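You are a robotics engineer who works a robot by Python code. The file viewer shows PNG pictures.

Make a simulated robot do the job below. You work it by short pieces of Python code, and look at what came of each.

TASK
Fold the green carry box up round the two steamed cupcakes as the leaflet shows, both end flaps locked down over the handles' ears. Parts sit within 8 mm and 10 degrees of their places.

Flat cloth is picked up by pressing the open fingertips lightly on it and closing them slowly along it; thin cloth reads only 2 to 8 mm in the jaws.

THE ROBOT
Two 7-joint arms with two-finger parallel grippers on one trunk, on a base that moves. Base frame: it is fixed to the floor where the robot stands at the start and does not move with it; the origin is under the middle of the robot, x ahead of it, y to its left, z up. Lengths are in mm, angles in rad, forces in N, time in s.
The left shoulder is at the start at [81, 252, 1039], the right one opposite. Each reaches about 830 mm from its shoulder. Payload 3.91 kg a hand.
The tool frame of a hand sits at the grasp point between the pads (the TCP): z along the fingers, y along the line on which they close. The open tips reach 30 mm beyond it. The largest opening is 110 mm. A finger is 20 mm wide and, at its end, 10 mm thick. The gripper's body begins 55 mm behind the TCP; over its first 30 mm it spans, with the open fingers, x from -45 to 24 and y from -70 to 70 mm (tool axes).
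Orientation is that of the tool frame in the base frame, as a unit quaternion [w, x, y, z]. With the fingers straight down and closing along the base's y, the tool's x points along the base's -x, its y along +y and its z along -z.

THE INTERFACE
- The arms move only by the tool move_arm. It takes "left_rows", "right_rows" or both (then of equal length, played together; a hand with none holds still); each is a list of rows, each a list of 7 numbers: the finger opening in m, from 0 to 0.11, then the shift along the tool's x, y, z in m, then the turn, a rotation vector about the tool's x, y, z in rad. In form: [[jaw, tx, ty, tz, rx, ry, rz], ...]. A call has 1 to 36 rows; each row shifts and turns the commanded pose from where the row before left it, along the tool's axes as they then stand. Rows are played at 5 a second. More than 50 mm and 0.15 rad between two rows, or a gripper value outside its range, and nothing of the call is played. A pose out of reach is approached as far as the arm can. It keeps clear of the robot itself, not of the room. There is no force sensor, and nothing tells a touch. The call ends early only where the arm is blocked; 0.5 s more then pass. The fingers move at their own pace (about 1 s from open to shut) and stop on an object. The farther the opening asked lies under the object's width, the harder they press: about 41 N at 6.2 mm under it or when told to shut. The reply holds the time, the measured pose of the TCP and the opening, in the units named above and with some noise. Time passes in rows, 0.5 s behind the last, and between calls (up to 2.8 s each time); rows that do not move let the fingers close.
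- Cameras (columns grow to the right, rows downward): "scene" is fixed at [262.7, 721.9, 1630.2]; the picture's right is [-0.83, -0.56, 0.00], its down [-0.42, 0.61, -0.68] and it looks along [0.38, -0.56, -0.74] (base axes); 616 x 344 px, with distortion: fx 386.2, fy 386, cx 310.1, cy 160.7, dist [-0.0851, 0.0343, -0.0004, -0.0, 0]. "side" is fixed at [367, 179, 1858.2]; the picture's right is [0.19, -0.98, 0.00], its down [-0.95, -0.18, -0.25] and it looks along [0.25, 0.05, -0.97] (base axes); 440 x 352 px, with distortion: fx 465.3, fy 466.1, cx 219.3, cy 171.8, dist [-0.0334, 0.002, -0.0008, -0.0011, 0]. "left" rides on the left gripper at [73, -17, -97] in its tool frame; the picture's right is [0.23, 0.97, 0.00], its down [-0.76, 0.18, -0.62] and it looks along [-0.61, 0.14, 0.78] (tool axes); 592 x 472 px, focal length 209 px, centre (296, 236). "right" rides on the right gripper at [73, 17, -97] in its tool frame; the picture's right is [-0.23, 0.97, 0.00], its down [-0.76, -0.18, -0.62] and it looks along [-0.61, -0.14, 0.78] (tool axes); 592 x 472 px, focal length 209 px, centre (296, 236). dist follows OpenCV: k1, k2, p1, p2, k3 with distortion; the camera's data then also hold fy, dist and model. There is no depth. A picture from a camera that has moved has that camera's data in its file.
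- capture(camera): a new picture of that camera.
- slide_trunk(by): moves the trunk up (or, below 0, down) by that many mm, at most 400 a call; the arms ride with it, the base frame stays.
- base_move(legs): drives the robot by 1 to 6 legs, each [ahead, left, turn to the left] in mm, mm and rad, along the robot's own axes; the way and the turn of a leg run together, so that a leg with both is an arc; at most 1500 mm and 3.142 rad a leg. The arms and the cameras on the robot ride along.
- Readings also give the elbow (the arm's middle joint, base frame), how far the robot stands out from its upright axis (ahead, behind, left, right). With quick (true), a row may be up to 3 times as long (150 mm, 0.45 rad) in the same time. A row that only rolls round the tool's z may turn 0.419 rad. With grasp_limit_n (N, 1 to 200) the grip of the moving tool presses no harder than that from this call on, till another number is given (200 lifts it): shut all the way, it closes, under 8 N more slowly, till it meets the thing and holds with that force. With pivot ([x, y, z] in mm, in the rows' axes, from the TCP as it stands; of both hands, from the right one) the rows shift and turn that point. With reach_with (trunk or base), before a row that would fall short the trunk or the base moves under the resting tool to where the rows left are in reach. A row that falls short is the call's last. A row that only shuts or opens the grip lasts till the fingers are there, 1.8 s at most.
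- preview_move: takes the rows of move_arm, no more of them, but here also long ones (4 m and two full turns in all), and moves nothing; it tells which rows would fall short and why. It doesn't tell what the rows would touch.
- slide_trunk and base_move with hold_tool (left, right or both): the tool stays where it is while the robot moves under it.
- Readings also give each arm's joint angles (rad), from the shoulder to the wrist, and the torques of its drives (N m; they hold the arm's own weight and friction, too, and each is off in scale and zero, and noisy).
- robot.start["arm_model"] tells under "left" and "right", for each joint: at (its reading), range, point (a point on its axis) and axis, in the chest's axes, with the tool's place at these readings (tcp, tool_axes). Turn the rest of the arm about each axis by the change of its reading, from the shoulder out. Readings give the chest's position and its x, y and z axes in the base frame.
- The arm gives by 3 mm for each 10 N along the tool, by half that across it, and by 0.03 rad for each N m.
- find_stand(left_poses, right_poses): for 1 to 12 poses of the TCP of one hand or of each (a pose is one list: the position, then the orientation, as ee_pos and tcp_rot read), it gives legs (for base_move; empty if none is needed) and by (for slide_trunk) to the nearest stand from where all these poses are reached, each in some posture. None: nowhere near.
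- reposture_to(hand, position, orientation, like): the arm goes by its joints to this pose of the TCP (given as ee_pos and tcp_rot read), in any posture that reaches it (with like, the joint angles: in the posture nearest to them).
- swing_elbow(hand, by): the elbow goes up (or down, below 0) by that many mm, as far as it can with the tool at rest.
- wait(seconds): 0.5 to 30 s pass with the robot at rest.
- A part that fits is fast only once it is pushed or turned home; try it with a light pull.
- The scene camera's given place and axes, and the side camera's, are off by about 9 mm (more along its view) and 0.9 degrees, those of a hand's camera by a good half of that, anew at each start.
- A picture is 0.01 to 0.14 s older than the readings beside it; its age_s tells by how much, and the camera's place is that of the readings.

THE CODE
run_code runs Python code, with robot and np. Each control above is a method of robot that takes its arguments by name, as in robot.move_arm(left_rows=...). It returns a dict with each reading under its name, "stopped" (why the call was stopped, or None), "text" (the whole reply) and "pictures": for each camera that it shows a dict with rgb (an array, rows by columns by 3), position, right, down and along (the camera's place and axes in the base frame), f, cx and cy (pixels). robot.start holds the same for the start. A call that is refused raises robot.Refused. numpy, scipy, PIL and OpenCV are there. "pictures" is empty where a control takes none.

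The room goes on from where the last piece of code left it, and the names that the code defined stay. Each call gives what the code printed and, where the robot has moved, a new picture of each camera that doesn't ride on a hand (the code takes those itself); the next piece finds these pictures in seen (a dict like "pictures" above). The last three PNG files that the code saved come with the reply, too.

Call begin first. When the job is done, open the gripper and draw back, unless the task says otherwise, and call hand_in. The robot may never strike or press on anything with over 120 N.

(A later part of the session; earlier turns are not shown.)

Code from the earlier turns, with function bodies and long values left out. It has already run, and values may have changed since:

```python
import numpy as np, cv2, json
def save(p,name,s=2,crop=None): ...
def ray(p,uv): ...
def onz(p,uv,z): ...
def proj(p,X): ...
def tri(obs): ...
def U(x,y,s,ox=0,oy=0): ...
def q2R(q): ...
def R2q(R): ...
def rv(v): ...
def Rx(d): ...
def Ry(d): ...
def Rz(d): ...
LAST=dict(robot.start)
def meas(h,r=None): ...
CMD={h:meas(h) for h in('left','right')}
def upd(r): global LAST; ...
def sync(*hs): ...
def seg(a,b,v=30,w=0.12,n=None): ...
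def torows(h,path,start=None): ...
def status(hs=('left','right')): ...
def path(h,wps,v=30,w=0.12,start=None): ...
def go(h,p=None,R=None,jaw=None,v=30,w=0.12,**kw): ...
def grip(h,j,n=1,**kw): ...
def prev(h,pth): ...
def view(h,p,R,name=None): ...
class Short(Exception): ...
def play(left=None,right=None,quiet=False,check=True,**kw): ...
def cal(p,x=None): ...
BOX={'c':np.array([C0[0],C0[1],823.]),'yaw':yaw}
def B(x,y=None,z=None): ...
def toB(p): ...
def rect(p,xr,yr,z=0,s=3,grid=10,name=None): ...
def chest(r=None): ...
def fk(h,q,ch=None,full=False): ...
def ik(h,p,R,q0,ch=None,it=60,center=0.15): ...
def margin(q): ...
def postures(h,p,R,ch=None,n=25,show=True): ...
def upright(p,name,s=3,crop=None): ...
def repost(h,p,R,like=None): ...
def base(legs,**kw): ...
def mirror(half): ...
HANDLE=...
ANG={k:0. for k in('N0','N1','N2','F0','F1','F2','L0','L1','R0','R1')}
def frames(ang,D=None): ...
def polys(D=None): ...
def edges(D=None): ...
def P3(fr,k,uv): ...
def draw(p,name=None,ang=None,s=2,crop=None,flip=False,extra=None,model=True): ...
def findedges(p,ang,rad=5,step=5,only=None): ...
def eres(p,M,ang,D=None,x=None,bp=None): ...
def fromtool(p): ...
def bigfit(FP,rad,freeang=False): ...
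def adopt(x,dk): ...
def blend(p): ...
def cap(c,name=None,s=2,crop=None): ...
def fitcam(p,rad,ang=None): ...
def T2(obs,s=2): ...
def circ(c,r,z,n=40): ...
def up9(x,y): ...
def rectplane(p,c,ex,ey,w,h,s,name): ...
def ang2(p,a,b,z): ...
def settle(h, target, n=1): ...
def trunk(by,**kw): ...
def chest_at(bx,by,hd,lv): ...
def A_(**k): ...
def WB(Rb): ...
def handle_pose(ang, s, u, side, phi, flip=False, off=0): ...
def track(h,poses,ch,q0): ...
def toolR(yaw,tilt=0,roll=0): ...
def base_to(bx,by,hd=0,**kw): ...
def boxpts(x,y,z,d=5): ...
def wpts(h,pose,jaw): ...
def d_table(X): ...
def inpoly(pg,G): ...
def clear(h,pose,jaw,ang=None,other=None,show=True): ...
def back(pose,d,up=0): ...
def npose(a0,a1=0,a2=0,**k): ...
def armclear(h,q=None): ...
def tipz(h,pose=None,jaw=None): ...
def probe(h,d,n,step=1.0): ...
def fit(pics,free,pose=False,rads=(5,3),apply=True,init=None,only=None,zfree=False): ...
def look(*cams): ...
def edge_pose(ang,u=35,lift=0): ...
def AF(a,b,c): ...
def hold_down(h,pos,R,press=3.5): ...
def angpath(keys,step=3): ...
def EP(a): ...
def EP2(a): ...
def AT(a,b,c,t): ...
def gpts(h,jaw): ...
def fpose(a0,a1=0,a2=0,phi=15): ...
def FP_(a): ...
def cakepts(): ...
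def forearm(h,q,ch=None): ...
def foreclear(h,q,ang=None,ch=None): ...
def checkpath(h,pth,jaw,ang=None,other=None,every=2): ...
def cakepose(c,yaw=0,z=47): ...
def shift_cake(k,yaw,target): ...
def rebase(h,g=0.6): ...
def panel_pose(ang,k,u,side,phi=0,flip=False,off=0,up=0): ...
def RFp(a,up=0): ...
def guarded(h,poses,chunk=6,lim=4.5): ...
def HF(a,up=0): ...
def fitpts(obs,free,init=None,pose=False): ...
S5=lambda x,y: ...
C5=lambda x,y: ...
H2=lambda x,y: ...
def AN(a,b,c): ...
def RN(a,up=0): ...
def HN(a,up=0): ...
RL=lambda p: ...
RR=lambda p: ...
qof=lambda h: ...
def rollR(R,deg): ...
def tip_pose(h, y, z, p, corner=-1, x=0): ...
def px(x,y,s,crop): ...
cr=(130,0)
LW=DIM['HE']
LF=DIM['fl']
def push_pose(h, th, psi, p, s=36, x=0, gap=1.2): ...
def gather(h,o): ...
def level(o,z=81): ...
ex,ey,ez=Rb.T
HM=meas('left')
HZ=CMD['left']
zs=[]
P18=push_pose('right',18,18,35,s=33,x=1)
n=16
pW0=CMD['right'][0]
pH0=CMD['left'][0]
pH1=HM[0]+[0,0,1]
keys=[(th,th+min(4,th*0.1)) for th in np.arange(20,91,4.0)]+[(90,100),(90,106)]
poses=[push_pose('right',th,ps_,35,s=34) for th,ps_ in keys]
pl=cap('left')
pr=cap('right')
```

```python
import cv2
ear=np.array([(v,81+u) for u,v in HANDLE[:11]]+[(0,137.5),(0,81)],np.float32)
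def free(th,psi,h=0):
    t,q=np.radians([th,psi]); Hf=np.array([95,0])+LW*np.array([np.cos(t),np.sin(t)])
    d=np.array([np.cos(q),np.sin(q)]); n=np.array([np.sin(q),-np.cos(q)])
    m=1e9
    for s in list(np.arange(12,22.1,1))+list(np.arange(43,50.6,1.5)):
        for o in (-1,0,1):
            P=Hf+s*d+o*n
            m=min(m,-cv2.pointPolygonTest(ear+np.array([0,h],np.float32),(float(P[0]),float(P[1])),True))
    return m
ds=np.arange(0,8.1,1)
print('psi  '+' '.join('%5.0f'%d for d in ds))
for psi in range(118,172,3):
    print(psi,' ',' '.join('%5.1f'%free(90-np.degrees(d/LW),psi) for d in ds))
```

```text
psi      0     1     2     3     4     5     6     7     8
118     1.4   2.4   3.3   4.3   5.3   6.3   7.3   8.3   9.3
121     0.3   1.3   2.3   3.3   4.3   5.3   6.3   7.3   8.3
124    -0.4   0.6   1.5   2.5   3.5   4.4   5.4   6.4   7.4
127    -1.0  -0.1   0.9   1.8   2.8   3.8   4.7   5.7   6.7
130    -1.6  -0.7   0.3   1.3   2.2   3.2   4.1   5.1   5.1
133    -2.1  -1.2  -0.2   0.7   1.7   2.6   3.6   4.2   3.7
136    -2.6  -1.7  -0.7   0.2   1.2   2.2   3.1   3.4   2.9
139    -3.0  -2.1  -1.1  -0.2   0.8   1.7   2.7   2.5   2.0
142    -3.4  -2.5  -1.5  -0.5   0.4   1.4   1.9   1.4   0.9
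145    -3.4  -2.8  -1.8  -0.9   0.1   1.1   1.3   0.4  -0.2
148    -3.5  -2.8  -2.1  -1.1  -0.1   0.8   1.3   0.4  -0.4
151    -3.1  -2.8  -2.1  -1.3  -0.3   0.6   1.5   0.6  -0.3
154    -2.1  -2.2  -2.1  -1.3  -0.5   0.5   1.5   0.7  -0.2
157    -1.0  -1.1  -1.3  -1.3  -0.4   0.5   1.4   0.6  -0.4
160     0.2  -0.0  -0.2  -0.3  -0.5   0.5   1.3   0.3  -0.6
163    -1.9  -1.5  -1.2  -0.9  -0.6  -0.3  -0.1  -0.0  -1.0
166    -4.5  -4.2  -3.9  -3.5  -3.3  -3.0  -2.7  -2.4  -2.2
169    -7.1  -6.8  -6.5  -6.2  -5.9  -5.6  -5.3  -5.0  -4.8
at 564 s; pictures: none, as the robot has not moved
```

```python
def lock_pose(h,d,psi,sl,p=35,x=0,gap=0.7):
    th=90-np.degrees(d/LW)
    t,q,pp=np.radians([th,psi,p])
    Hf=np.array([95,0])+LW*np.array([np.cos(t),np.sin(t)])
    d1=np.array([np.cos(q),np.sin(q)]); n1=np.array([np.sin(q),-np.cos(q)])
    off=gap
    if psi-p<90:
        lam=min(20,(LF-sl)/np.sin(q-pp)); off+=lam*np.cos(q-pp)
    C=Hf+sl*d1+off*n1
    return tip_pose(h,C[0],C[1],p,corner=-1,x=x)
def interp(keys,n):
    out=[]
    for a,b in zip(keys[:-1],keys[1:]):
        for i in range(1,n+1): out.append(tuple(np.array(a,float)+(np.array(b,float)-np.array(a,float))*i/n))
    return out
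play(left=path('left',[(CMD['left'][0]-ez*1.2,HZ[1],0.0)],v=1))
print('holder',toB(meas('left')[0]))
print(toB(CMD['right'][0]),toB(lock_pose('right',0,106,15)[0]))
clear('right',lock_pose('right',0,161,38),0.016,ANG,other=(CMD['left'],0.004))
ks=interp([(0,106,15),(0,110,28),(0.5,118,36),(1.5,124,36)],4)
play(right=[(*lock_pose('right',*k),0.018) for k in ks])
def shots(h,crop1=(210,70,380,270),crop2=(220,20,390,200),model=True):
    o='left' if h=='right' else 'right'
    pw=cap(h); ph=cap(o)
    draw(pw,'w.png',ANG,s=6,crop=crop1,model=model); draw(ph,'h.png',ANG,s=6,crop=crop2,model=model)
    return pw,ph
ANG.update(R0=89.5,R1=34.5)
pw,ph=shots('right',model=False)
```

```text
left: pos [673.3 -23.9 948.6] err [-2.32  0.19  1.7 ] ang [ 0.04 -0.07 -0.18] open 3.7 q [ 1.87  0.48 -1.46  1.48  1.92 -0.95  2.4 ] elbow [ 368.5  267.8 1081. ]
holder [ -0.29   8.07 128.01]
[  -0.   -117.09  125.69] [  -0.   -116.64  125.47]
{'tabF': 98, 'tabB': 118, 'leaf': 248, 'cake': 41, 'F:N1': 16, 'F:N2': 7, 'F:F1': 16, 'F:F2': 7, 'F:R1': 1, 'hand': 27}
right: pos [ 708.4 -122.5  961.6] err [ 1.46 -0.12  1.58] ang [-0.14  0.   -0.25] open 17.6 q [ 1.8   0.74 -1.39  1.56 -0.98  0.94 -1.02] elbow [ 599.8 -536.5 1073.4]
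pic 175 right
pic 176 left
at 568 s; pictures: scene, side, w.png, h.png
```

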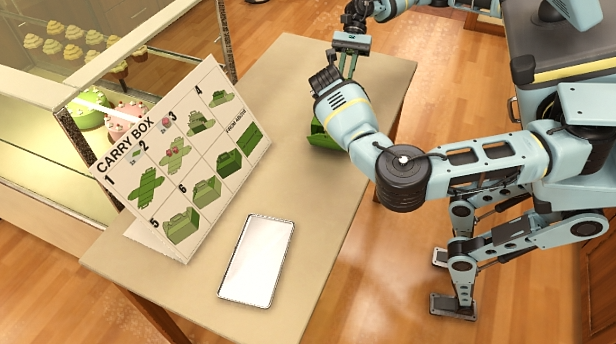

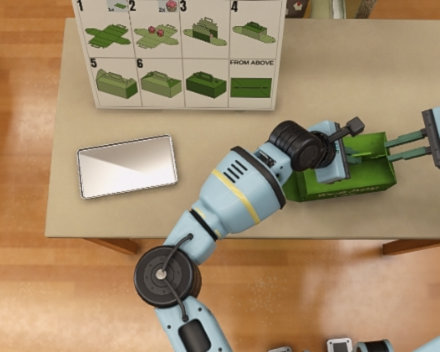

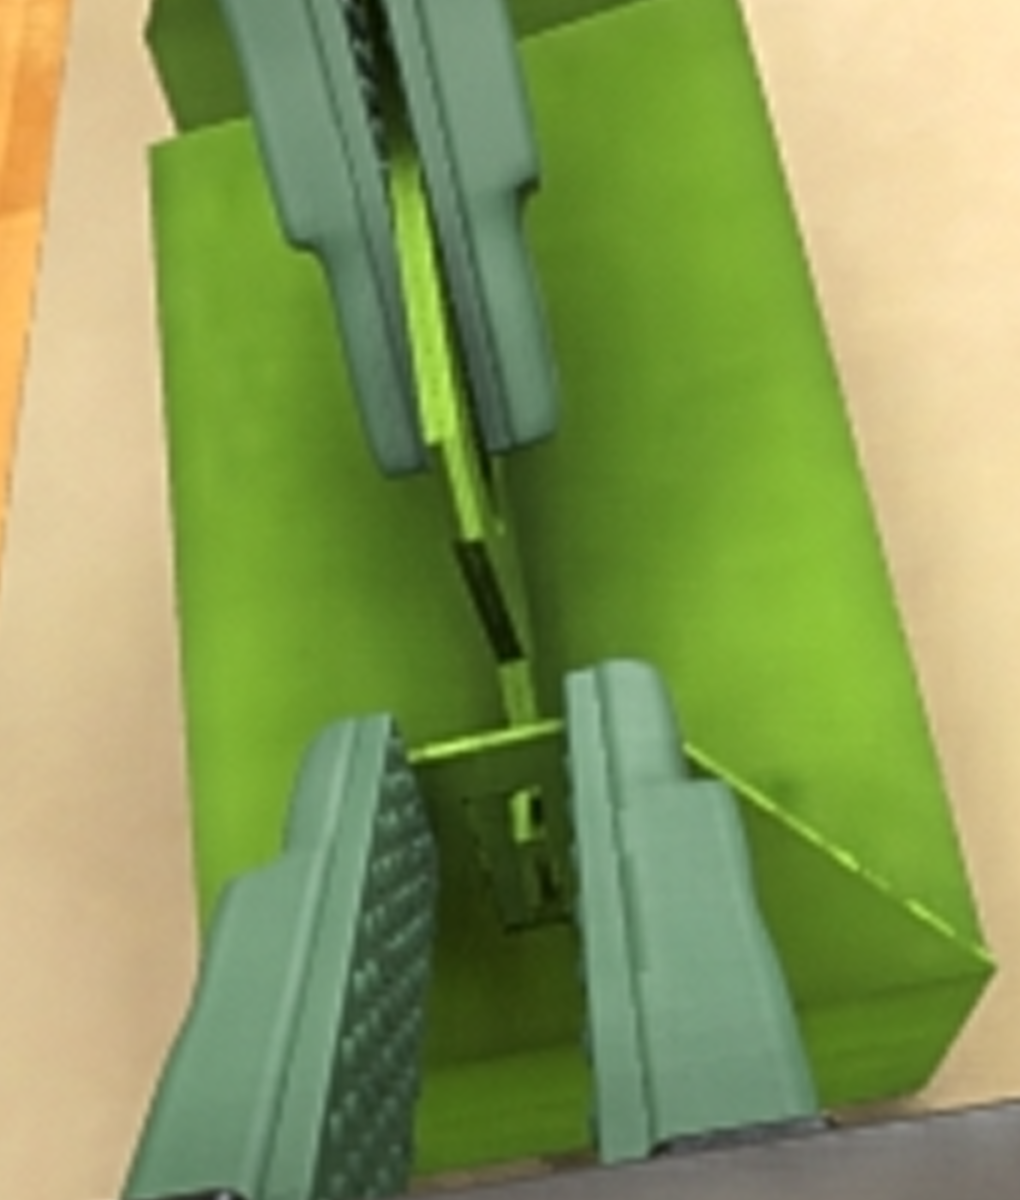

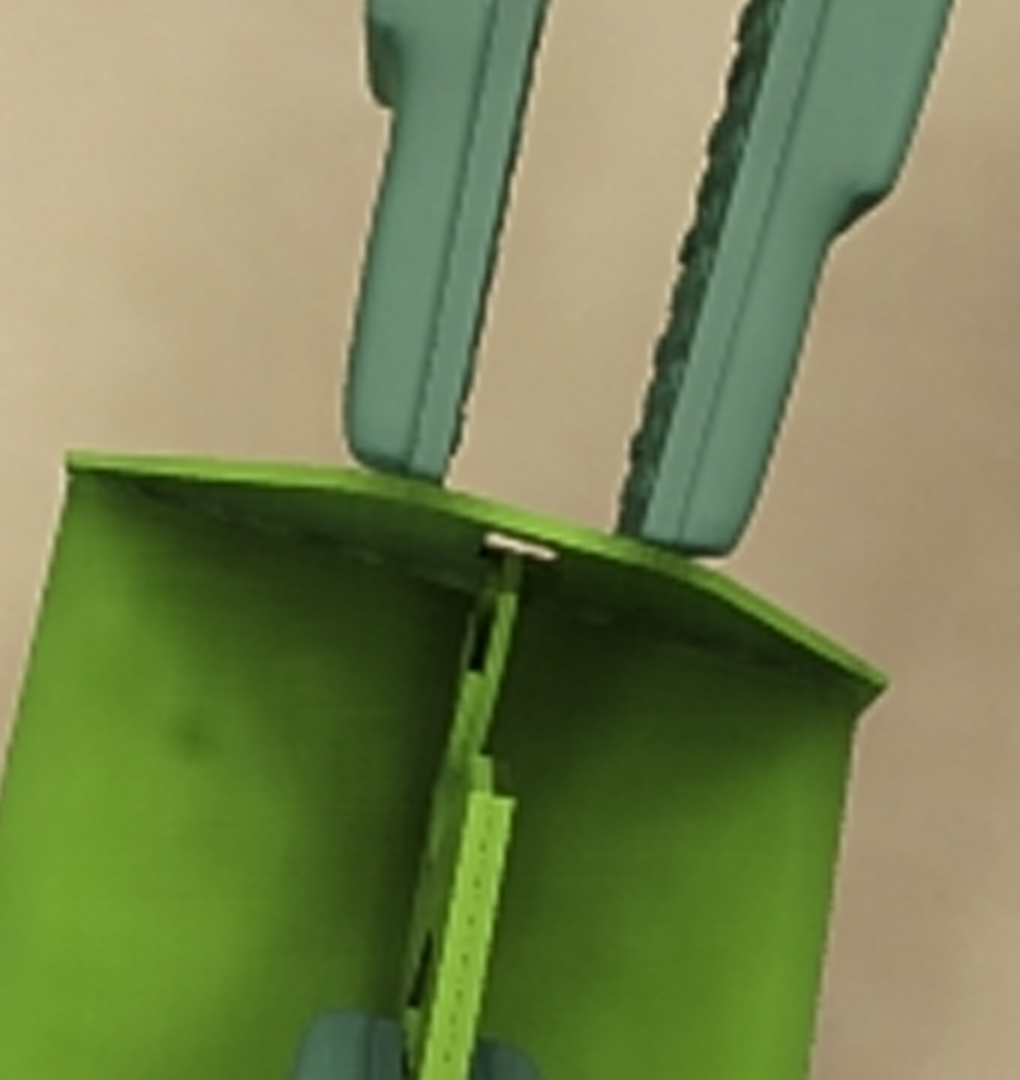

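```python
play(left=path('left',[(CMD['left'][0]-ez*1.0,HZ[1],0.0)],v=1))
print('holder',toB(meas('left')[0]))
ks=interp([(1.5,124,36),(4,133,34),(5.5,143,33)],4)
play(right=[(*lock_pose('right',*k),0.016) for k in ks])
print('holder',toB(meas('left')[0]))
ANG.update(R0=86.5,R1=56)
pw,ph=shots('right',model=False)
draw(pw,'w2.png',ANG,s=6,crop=(210,70,400,290))
```

```text
left: pos [674.7 -23.5 947.1] err [-0.92  0.59  1.2 ] ang [-0.01  0.02  0.06] open 3.7 q [ 1.87  0.48 -1.46  1.48  1.91 -0.95  2.4 ] elbow [ 368.5  267.8 1081. ]
holder [  1.16   8.   126.51]
right: pos [ 707.2 -120.7  953.2] err [ 1.09 -0.78  3.31] ang [-0.33  0.01 -0.32] open 16.2 q [ 1.78  0.74 -1.39  1.55 -0.99  0.94 -1.03] elbow [ 599.7 -534.5 1069.4]
holder [  2.25   9.33 125.01]
pic 177 right
pic 178 left
at 570 s; pictures: scene, side, w.png, h.png, w2.png
```

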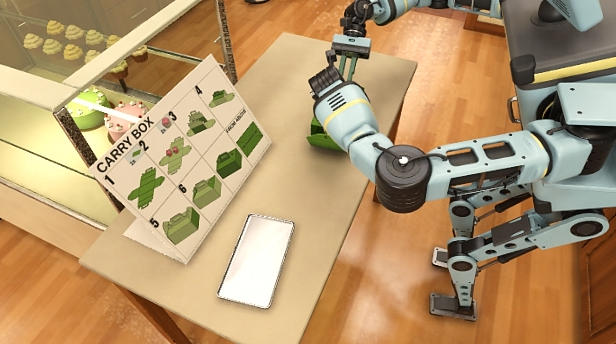

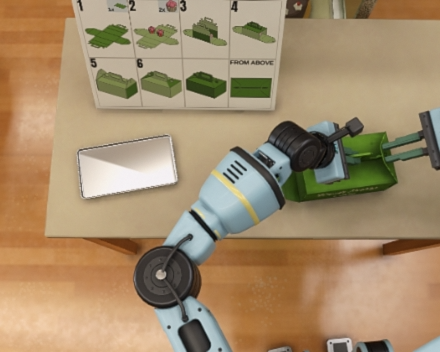

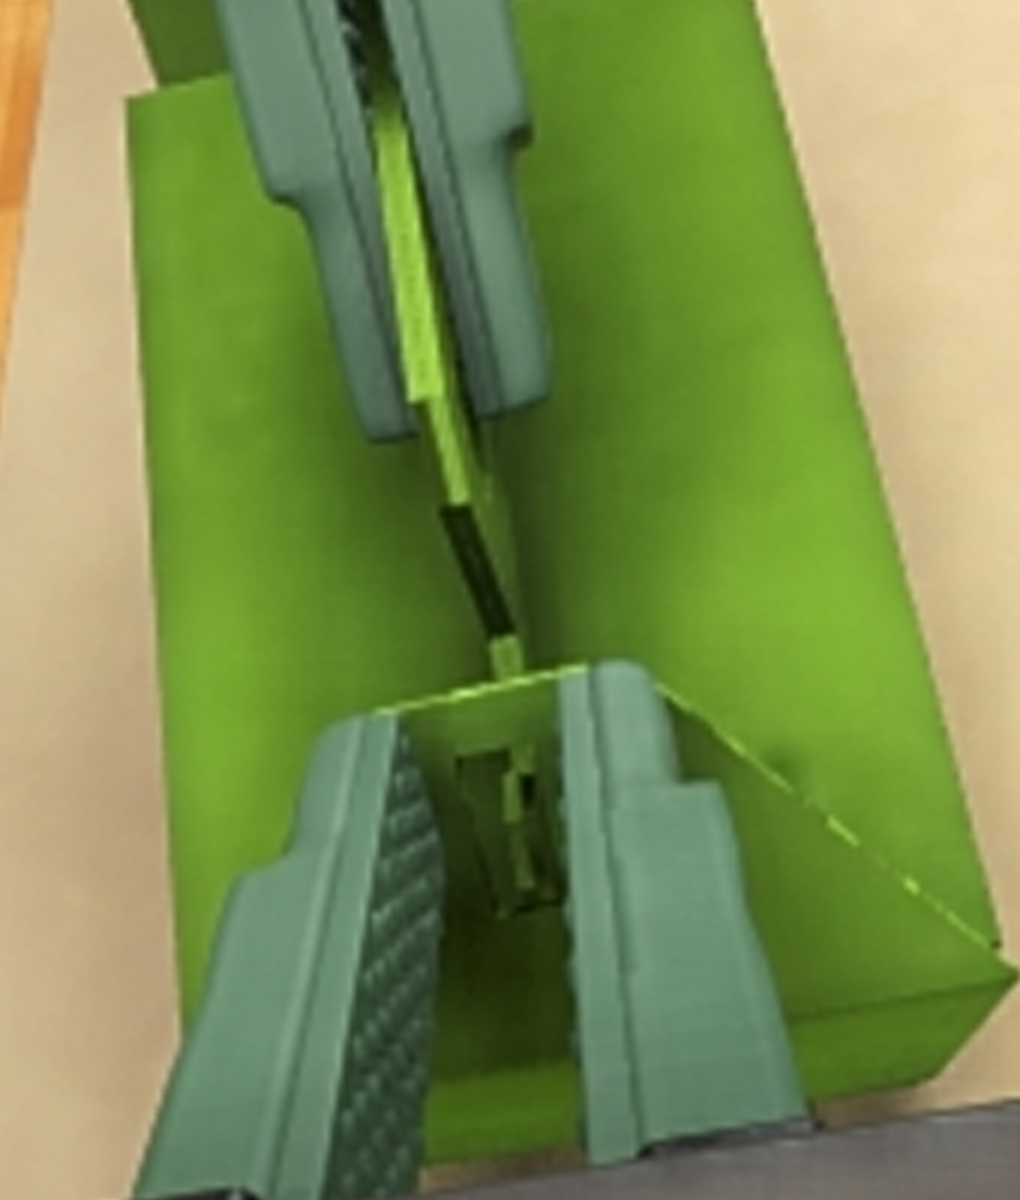

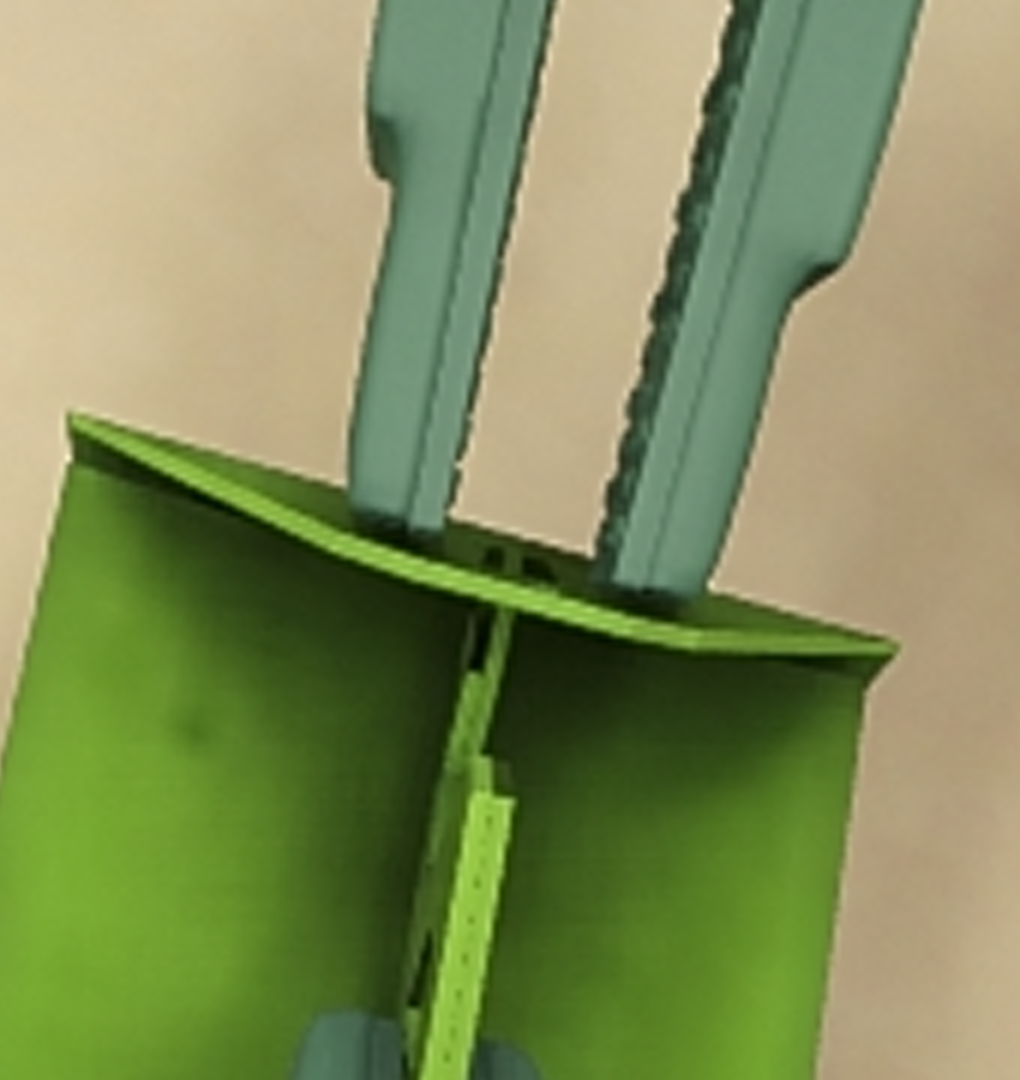

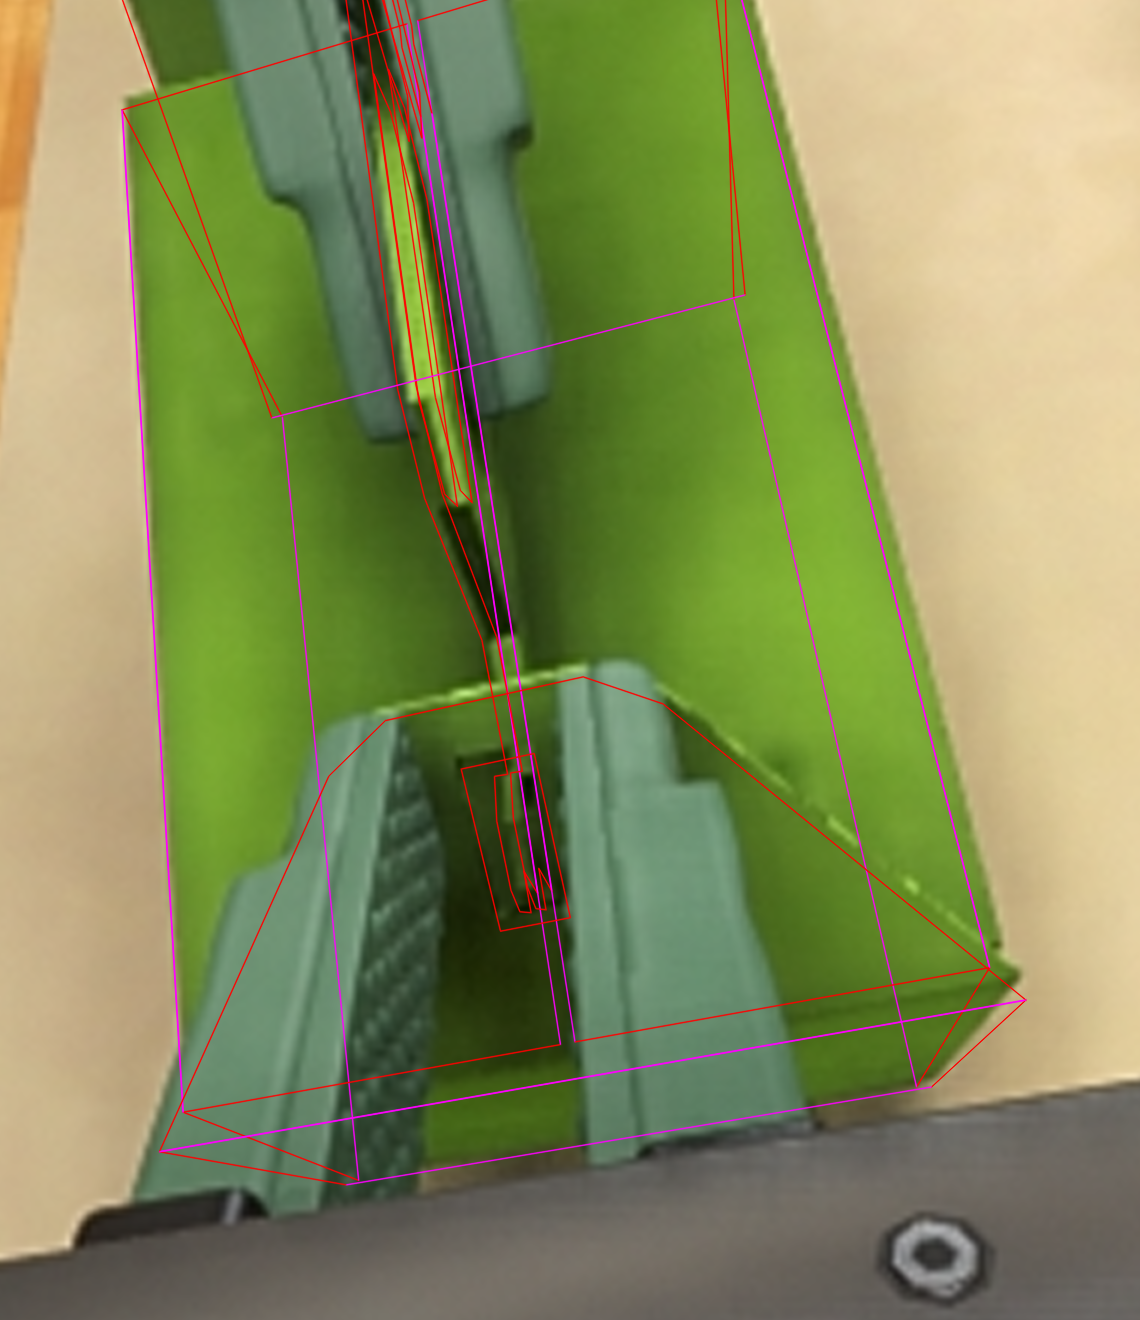

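```python
ks=interp([(5.5,143,33),(6.5,149,32.5),(6.5,155,32.5)],3)
pH0=CMD['left'][0]; dH=ez*2.2-ex*1.5
play(right=[(*lock_pose('right',*k),0.016) for k in ks], left=[(pH0+dH*(i+1)/len(ks),HZ[1],0.0) for i in range(len(ks))])
print('holder',toB(meas('left')[0]), 'work',toB(meas('right')[0]),toB(CMD['right'][0]))
ANG.update(R0=86.5,R1=67)
pw,ph=shots('right',model=False,crop1=(210,90,400,290),crop2=(220,50,390,220))
draw(pw,'w2.png',ANG,s=6,crop=(210,90,400,290))
```

```text
left: pos [673.2 -21.6 947.2] err [-0.99  2.97 -0.9 ] ang [ 0.02 -0.13  0.12] open 3.7 q [ 1.87  0.48 -1.46  1.49  1.91 -0.95  2.4 ] elbow [ 367.4  271.7 1083. ]
right: pos [ 706.8 -119.   945.5] err [ 1.41 -1.19  1.73] ang [-0.33  0.01 -0.32] open 16.2 q [ 1.77  0.73 -1.4   1.55 -0.99  0.93 -1.03] elbow [ 601.  -530.7 1064.4]
holder [  0.35  10.28 126.61] work [  0.95 -92.75 124.91] [  0.   -91.17 123.18]
pic 179 right
pic 180 left
at 572 s; pictures: scene, side, w.png, h.png, w2.png
```

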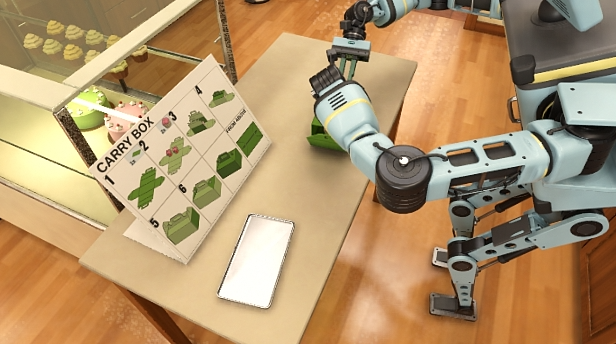

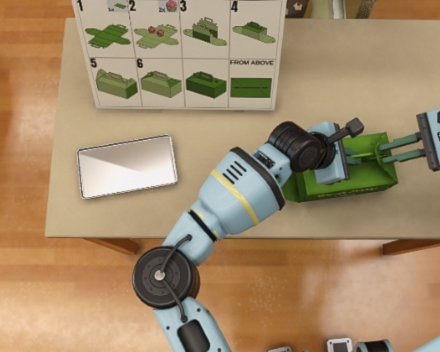

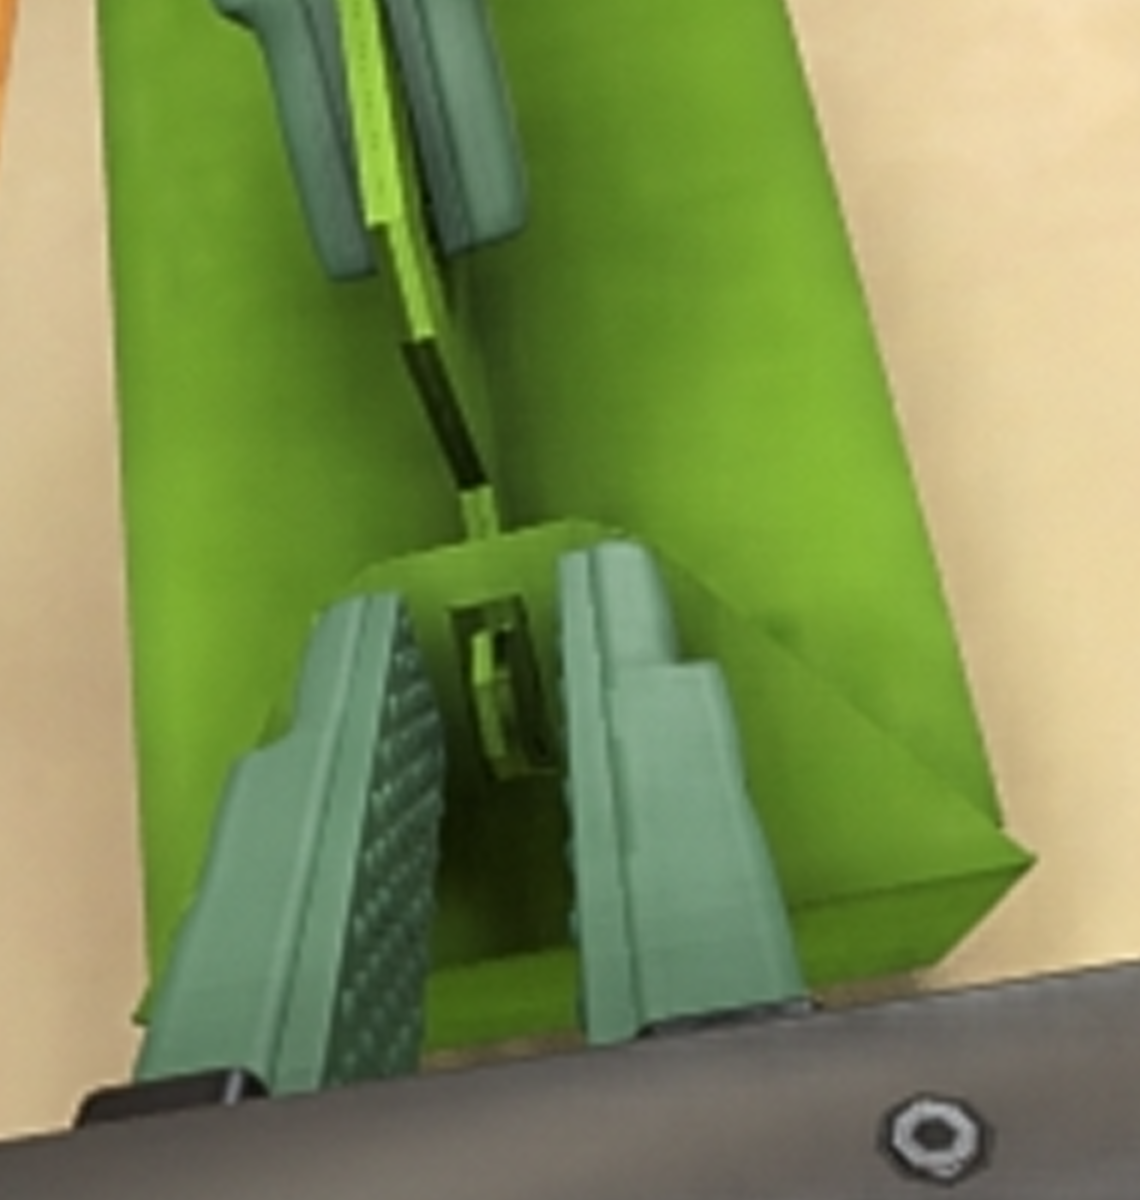

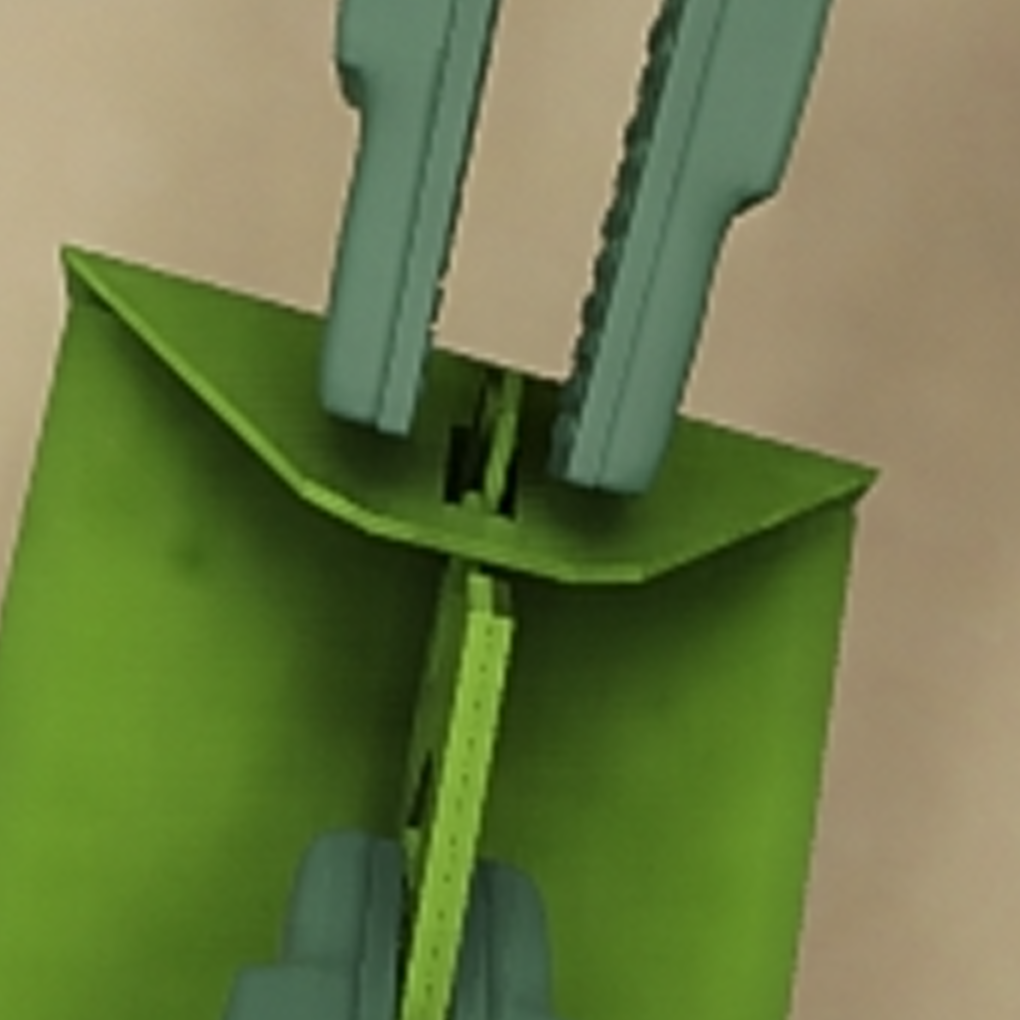

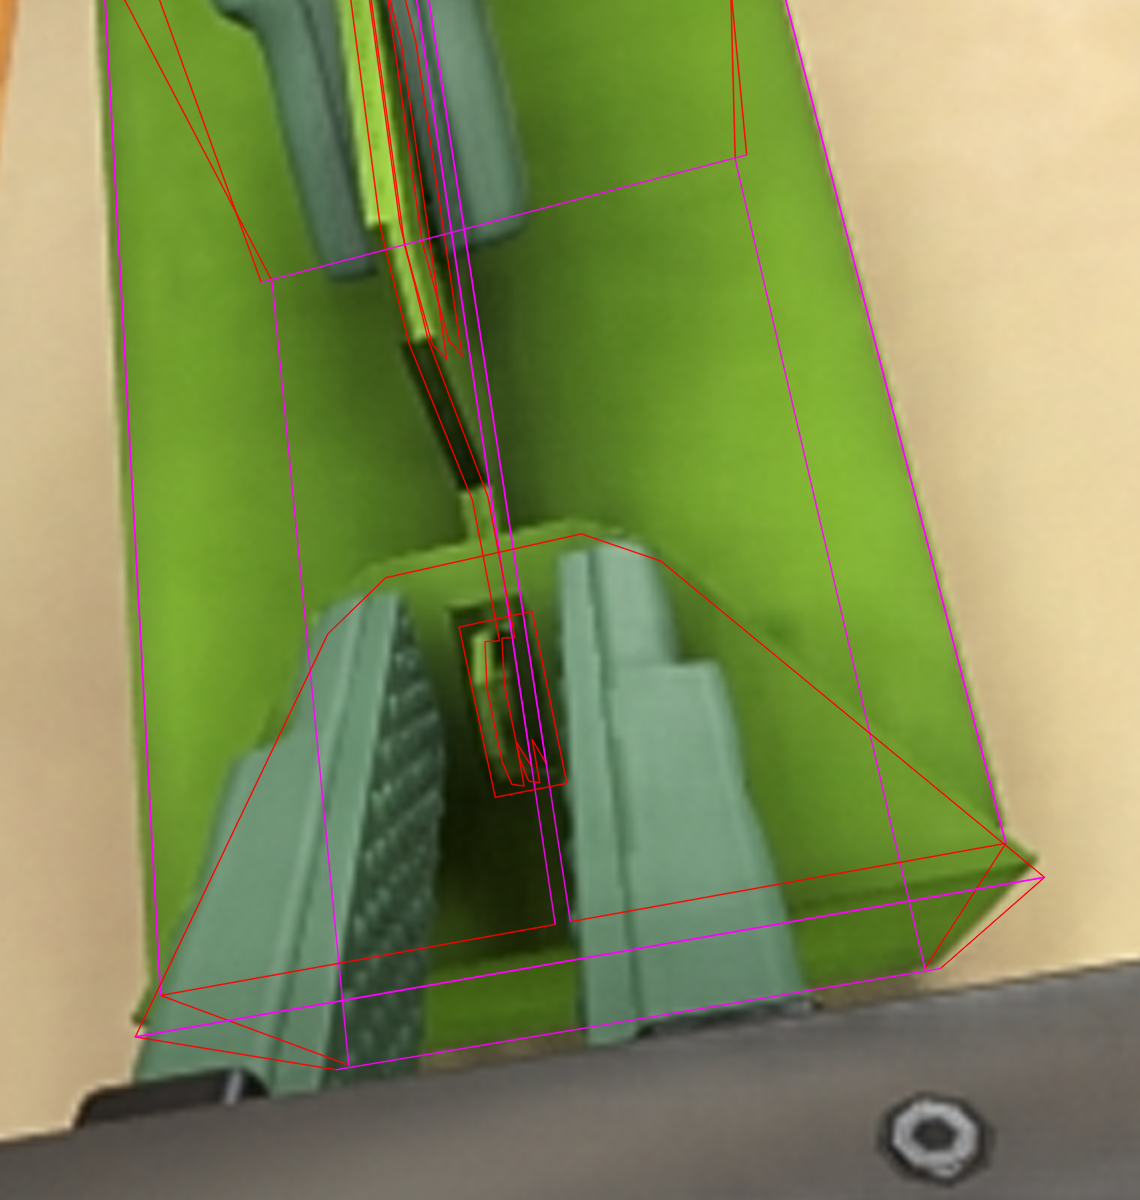

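```python
BOX['c']=B(0,2.0,0)
ks=interp([(8,156,32.5),(8,161,32.5),(8,165,32.5)],2)
print(toB(CMD['right'][0]),[np.round(toB(lock_pose('right',*k)[0]),1) for k in ks])
for k in ks:
    play(right=[(*lock_pose('right',*k),0.016)],quiet=True)
    print(np.round(k,1),'holder',np.round(toB(meas('left')[0]),1), 'work err',np.round(toB(meas('right')[0])-toB(CMD['right'][0]),1), np.round(LAST['right_joint torques'][:4],1))
ANG.update(R0=86.5,R1=74)
pw,ph=shots('right',model=False,crop1=(210,90,400,290),crop2=(220,50,390,220))
draw(pw,'w2.png',ANG,s=6,crop=(210,90,400,290))
```

```text
[  0.   -93.17 123.18] [array([  0. , -91.8, 121.2]), array([ -0. , -91.3, 119.9]), array([  0. , -91. , 118.8]), array([  0. , -90.6, 117.8])]
[  8.  158.5  32.5] holder [  0.4   8.4 126.6] work err [-0.1 -2.1  0.5] [17.5  0.   6.8  2. ]
[  8.  161.   32.5] holder [  0.4   8.5 126.6] work err [ 0.3 -2.2  0.5] [16.9  1.   7.   1.1]
[  8.  163.   32.5] holder [  0.3   8.5 126.6] work err [ 0.2 -1.4 -0.6] [17.6  2.2  7.8  2. ]
[  8.  165.   32.5] holder [  0.4   8.5 126.7] work err [ 0.1 -1.9  0.4] [16.6  2.3  7.8  1.5]
pic 181 right
pic 182 left
at 574 s; pictures: scene, side, w.png, h.png, w2.png
```

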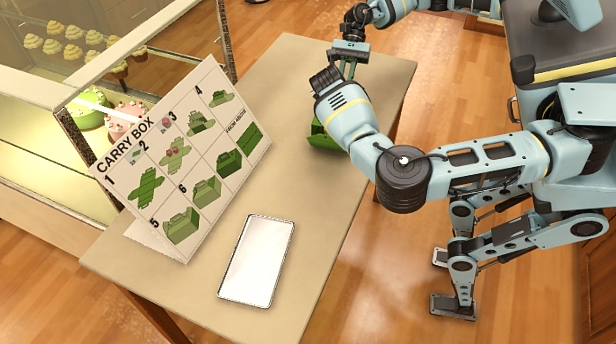

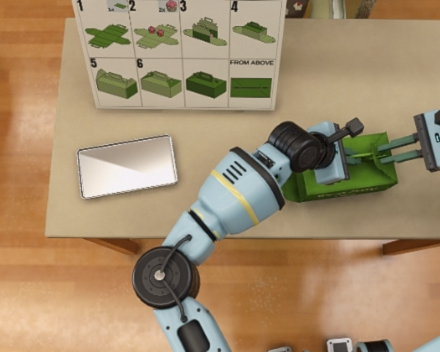

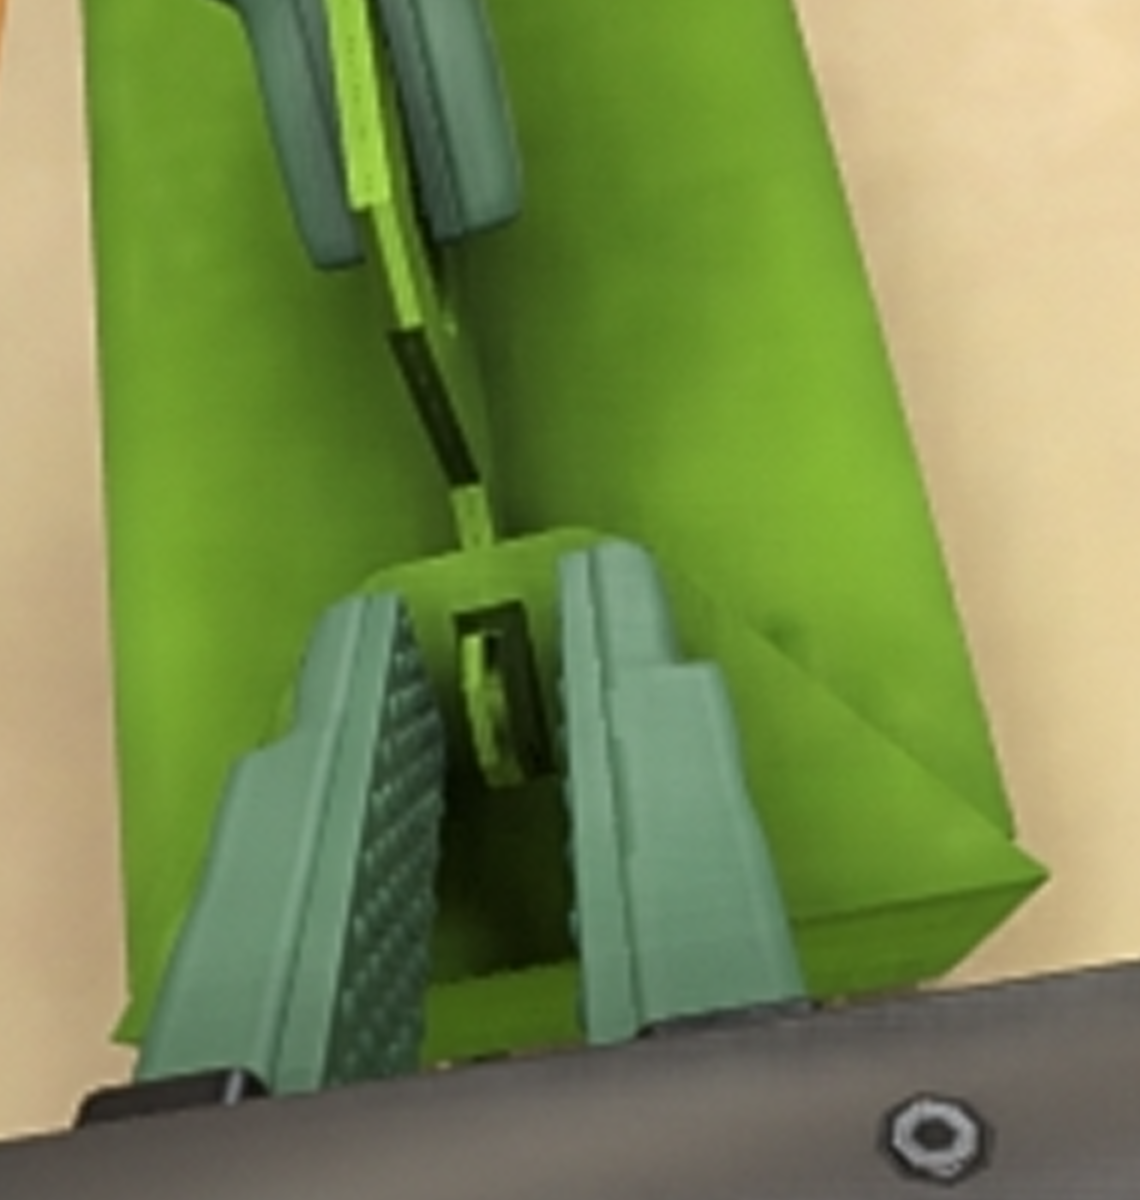

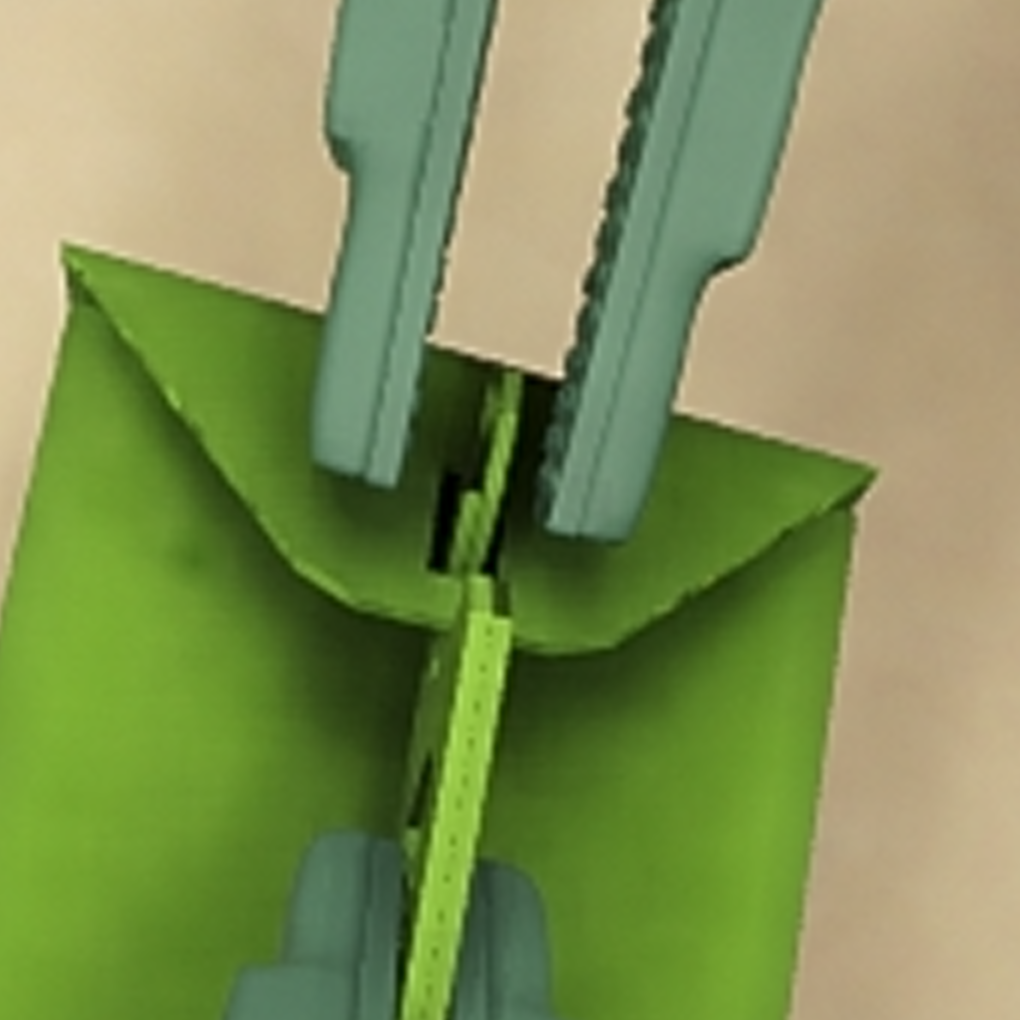

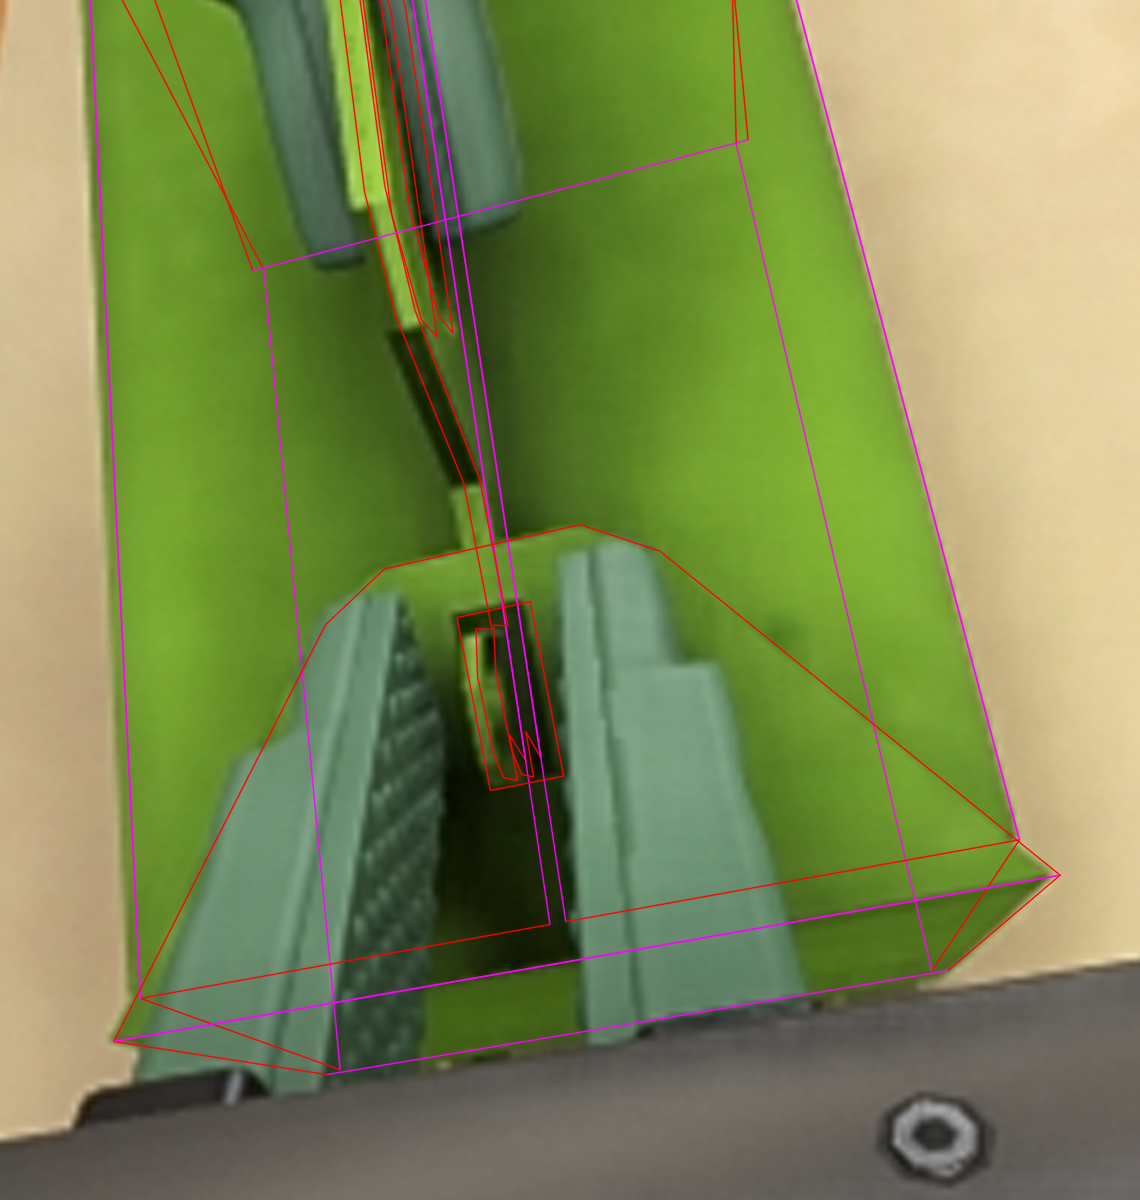

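```python
def rep(h,tag=''):
    o='left' if h=='right' else 'right'
    print(tag,'holder',np.round(toB(meas(o)[0]),1),'work',np.round(toB(meas(h)[0]),1),'err',np.round(toB(meas(h)[0])-toB(CMD[h][0]),1), np.round(LAST[h+'_joint torques'][:4],1))
for i in range(3):
    play(right=[(CMD['right'][0]-ez*1.0+ey*0.3,CMD['right'][1],0.016)],quiet=True)
    rep('right',i)
    if (toB(meas('right')[0])-toB(CMD['right'][0]))[2]>2.6: break
pw,ph=shots('right',model=False,crop1=(210,90,400,290),crop2=(220,50,390,220))
```

```text
0 holder [  0.4   8.4 126.7] work [  1.2 -91.2 117.7] err [ 1.2 -0.9  0.9] [17.2  1.7  6.2  1.7]
1 holder [  0.3   8.4 126.7] work [  1.1 -90.9 117.7] err [ 1.1 -0.9  1.9] [16.9  0.8  6.9  1.7]
2 holder [  0.3   8.4 126.6] work [  1.1 -90.9 117.7] err [ 1.1 -1.2  2.9] [15.6  0.4  5.8  1.1]
pic 183 right
pic 184 left
at 575 s; pictures: scene, side, w.png, h.png
```

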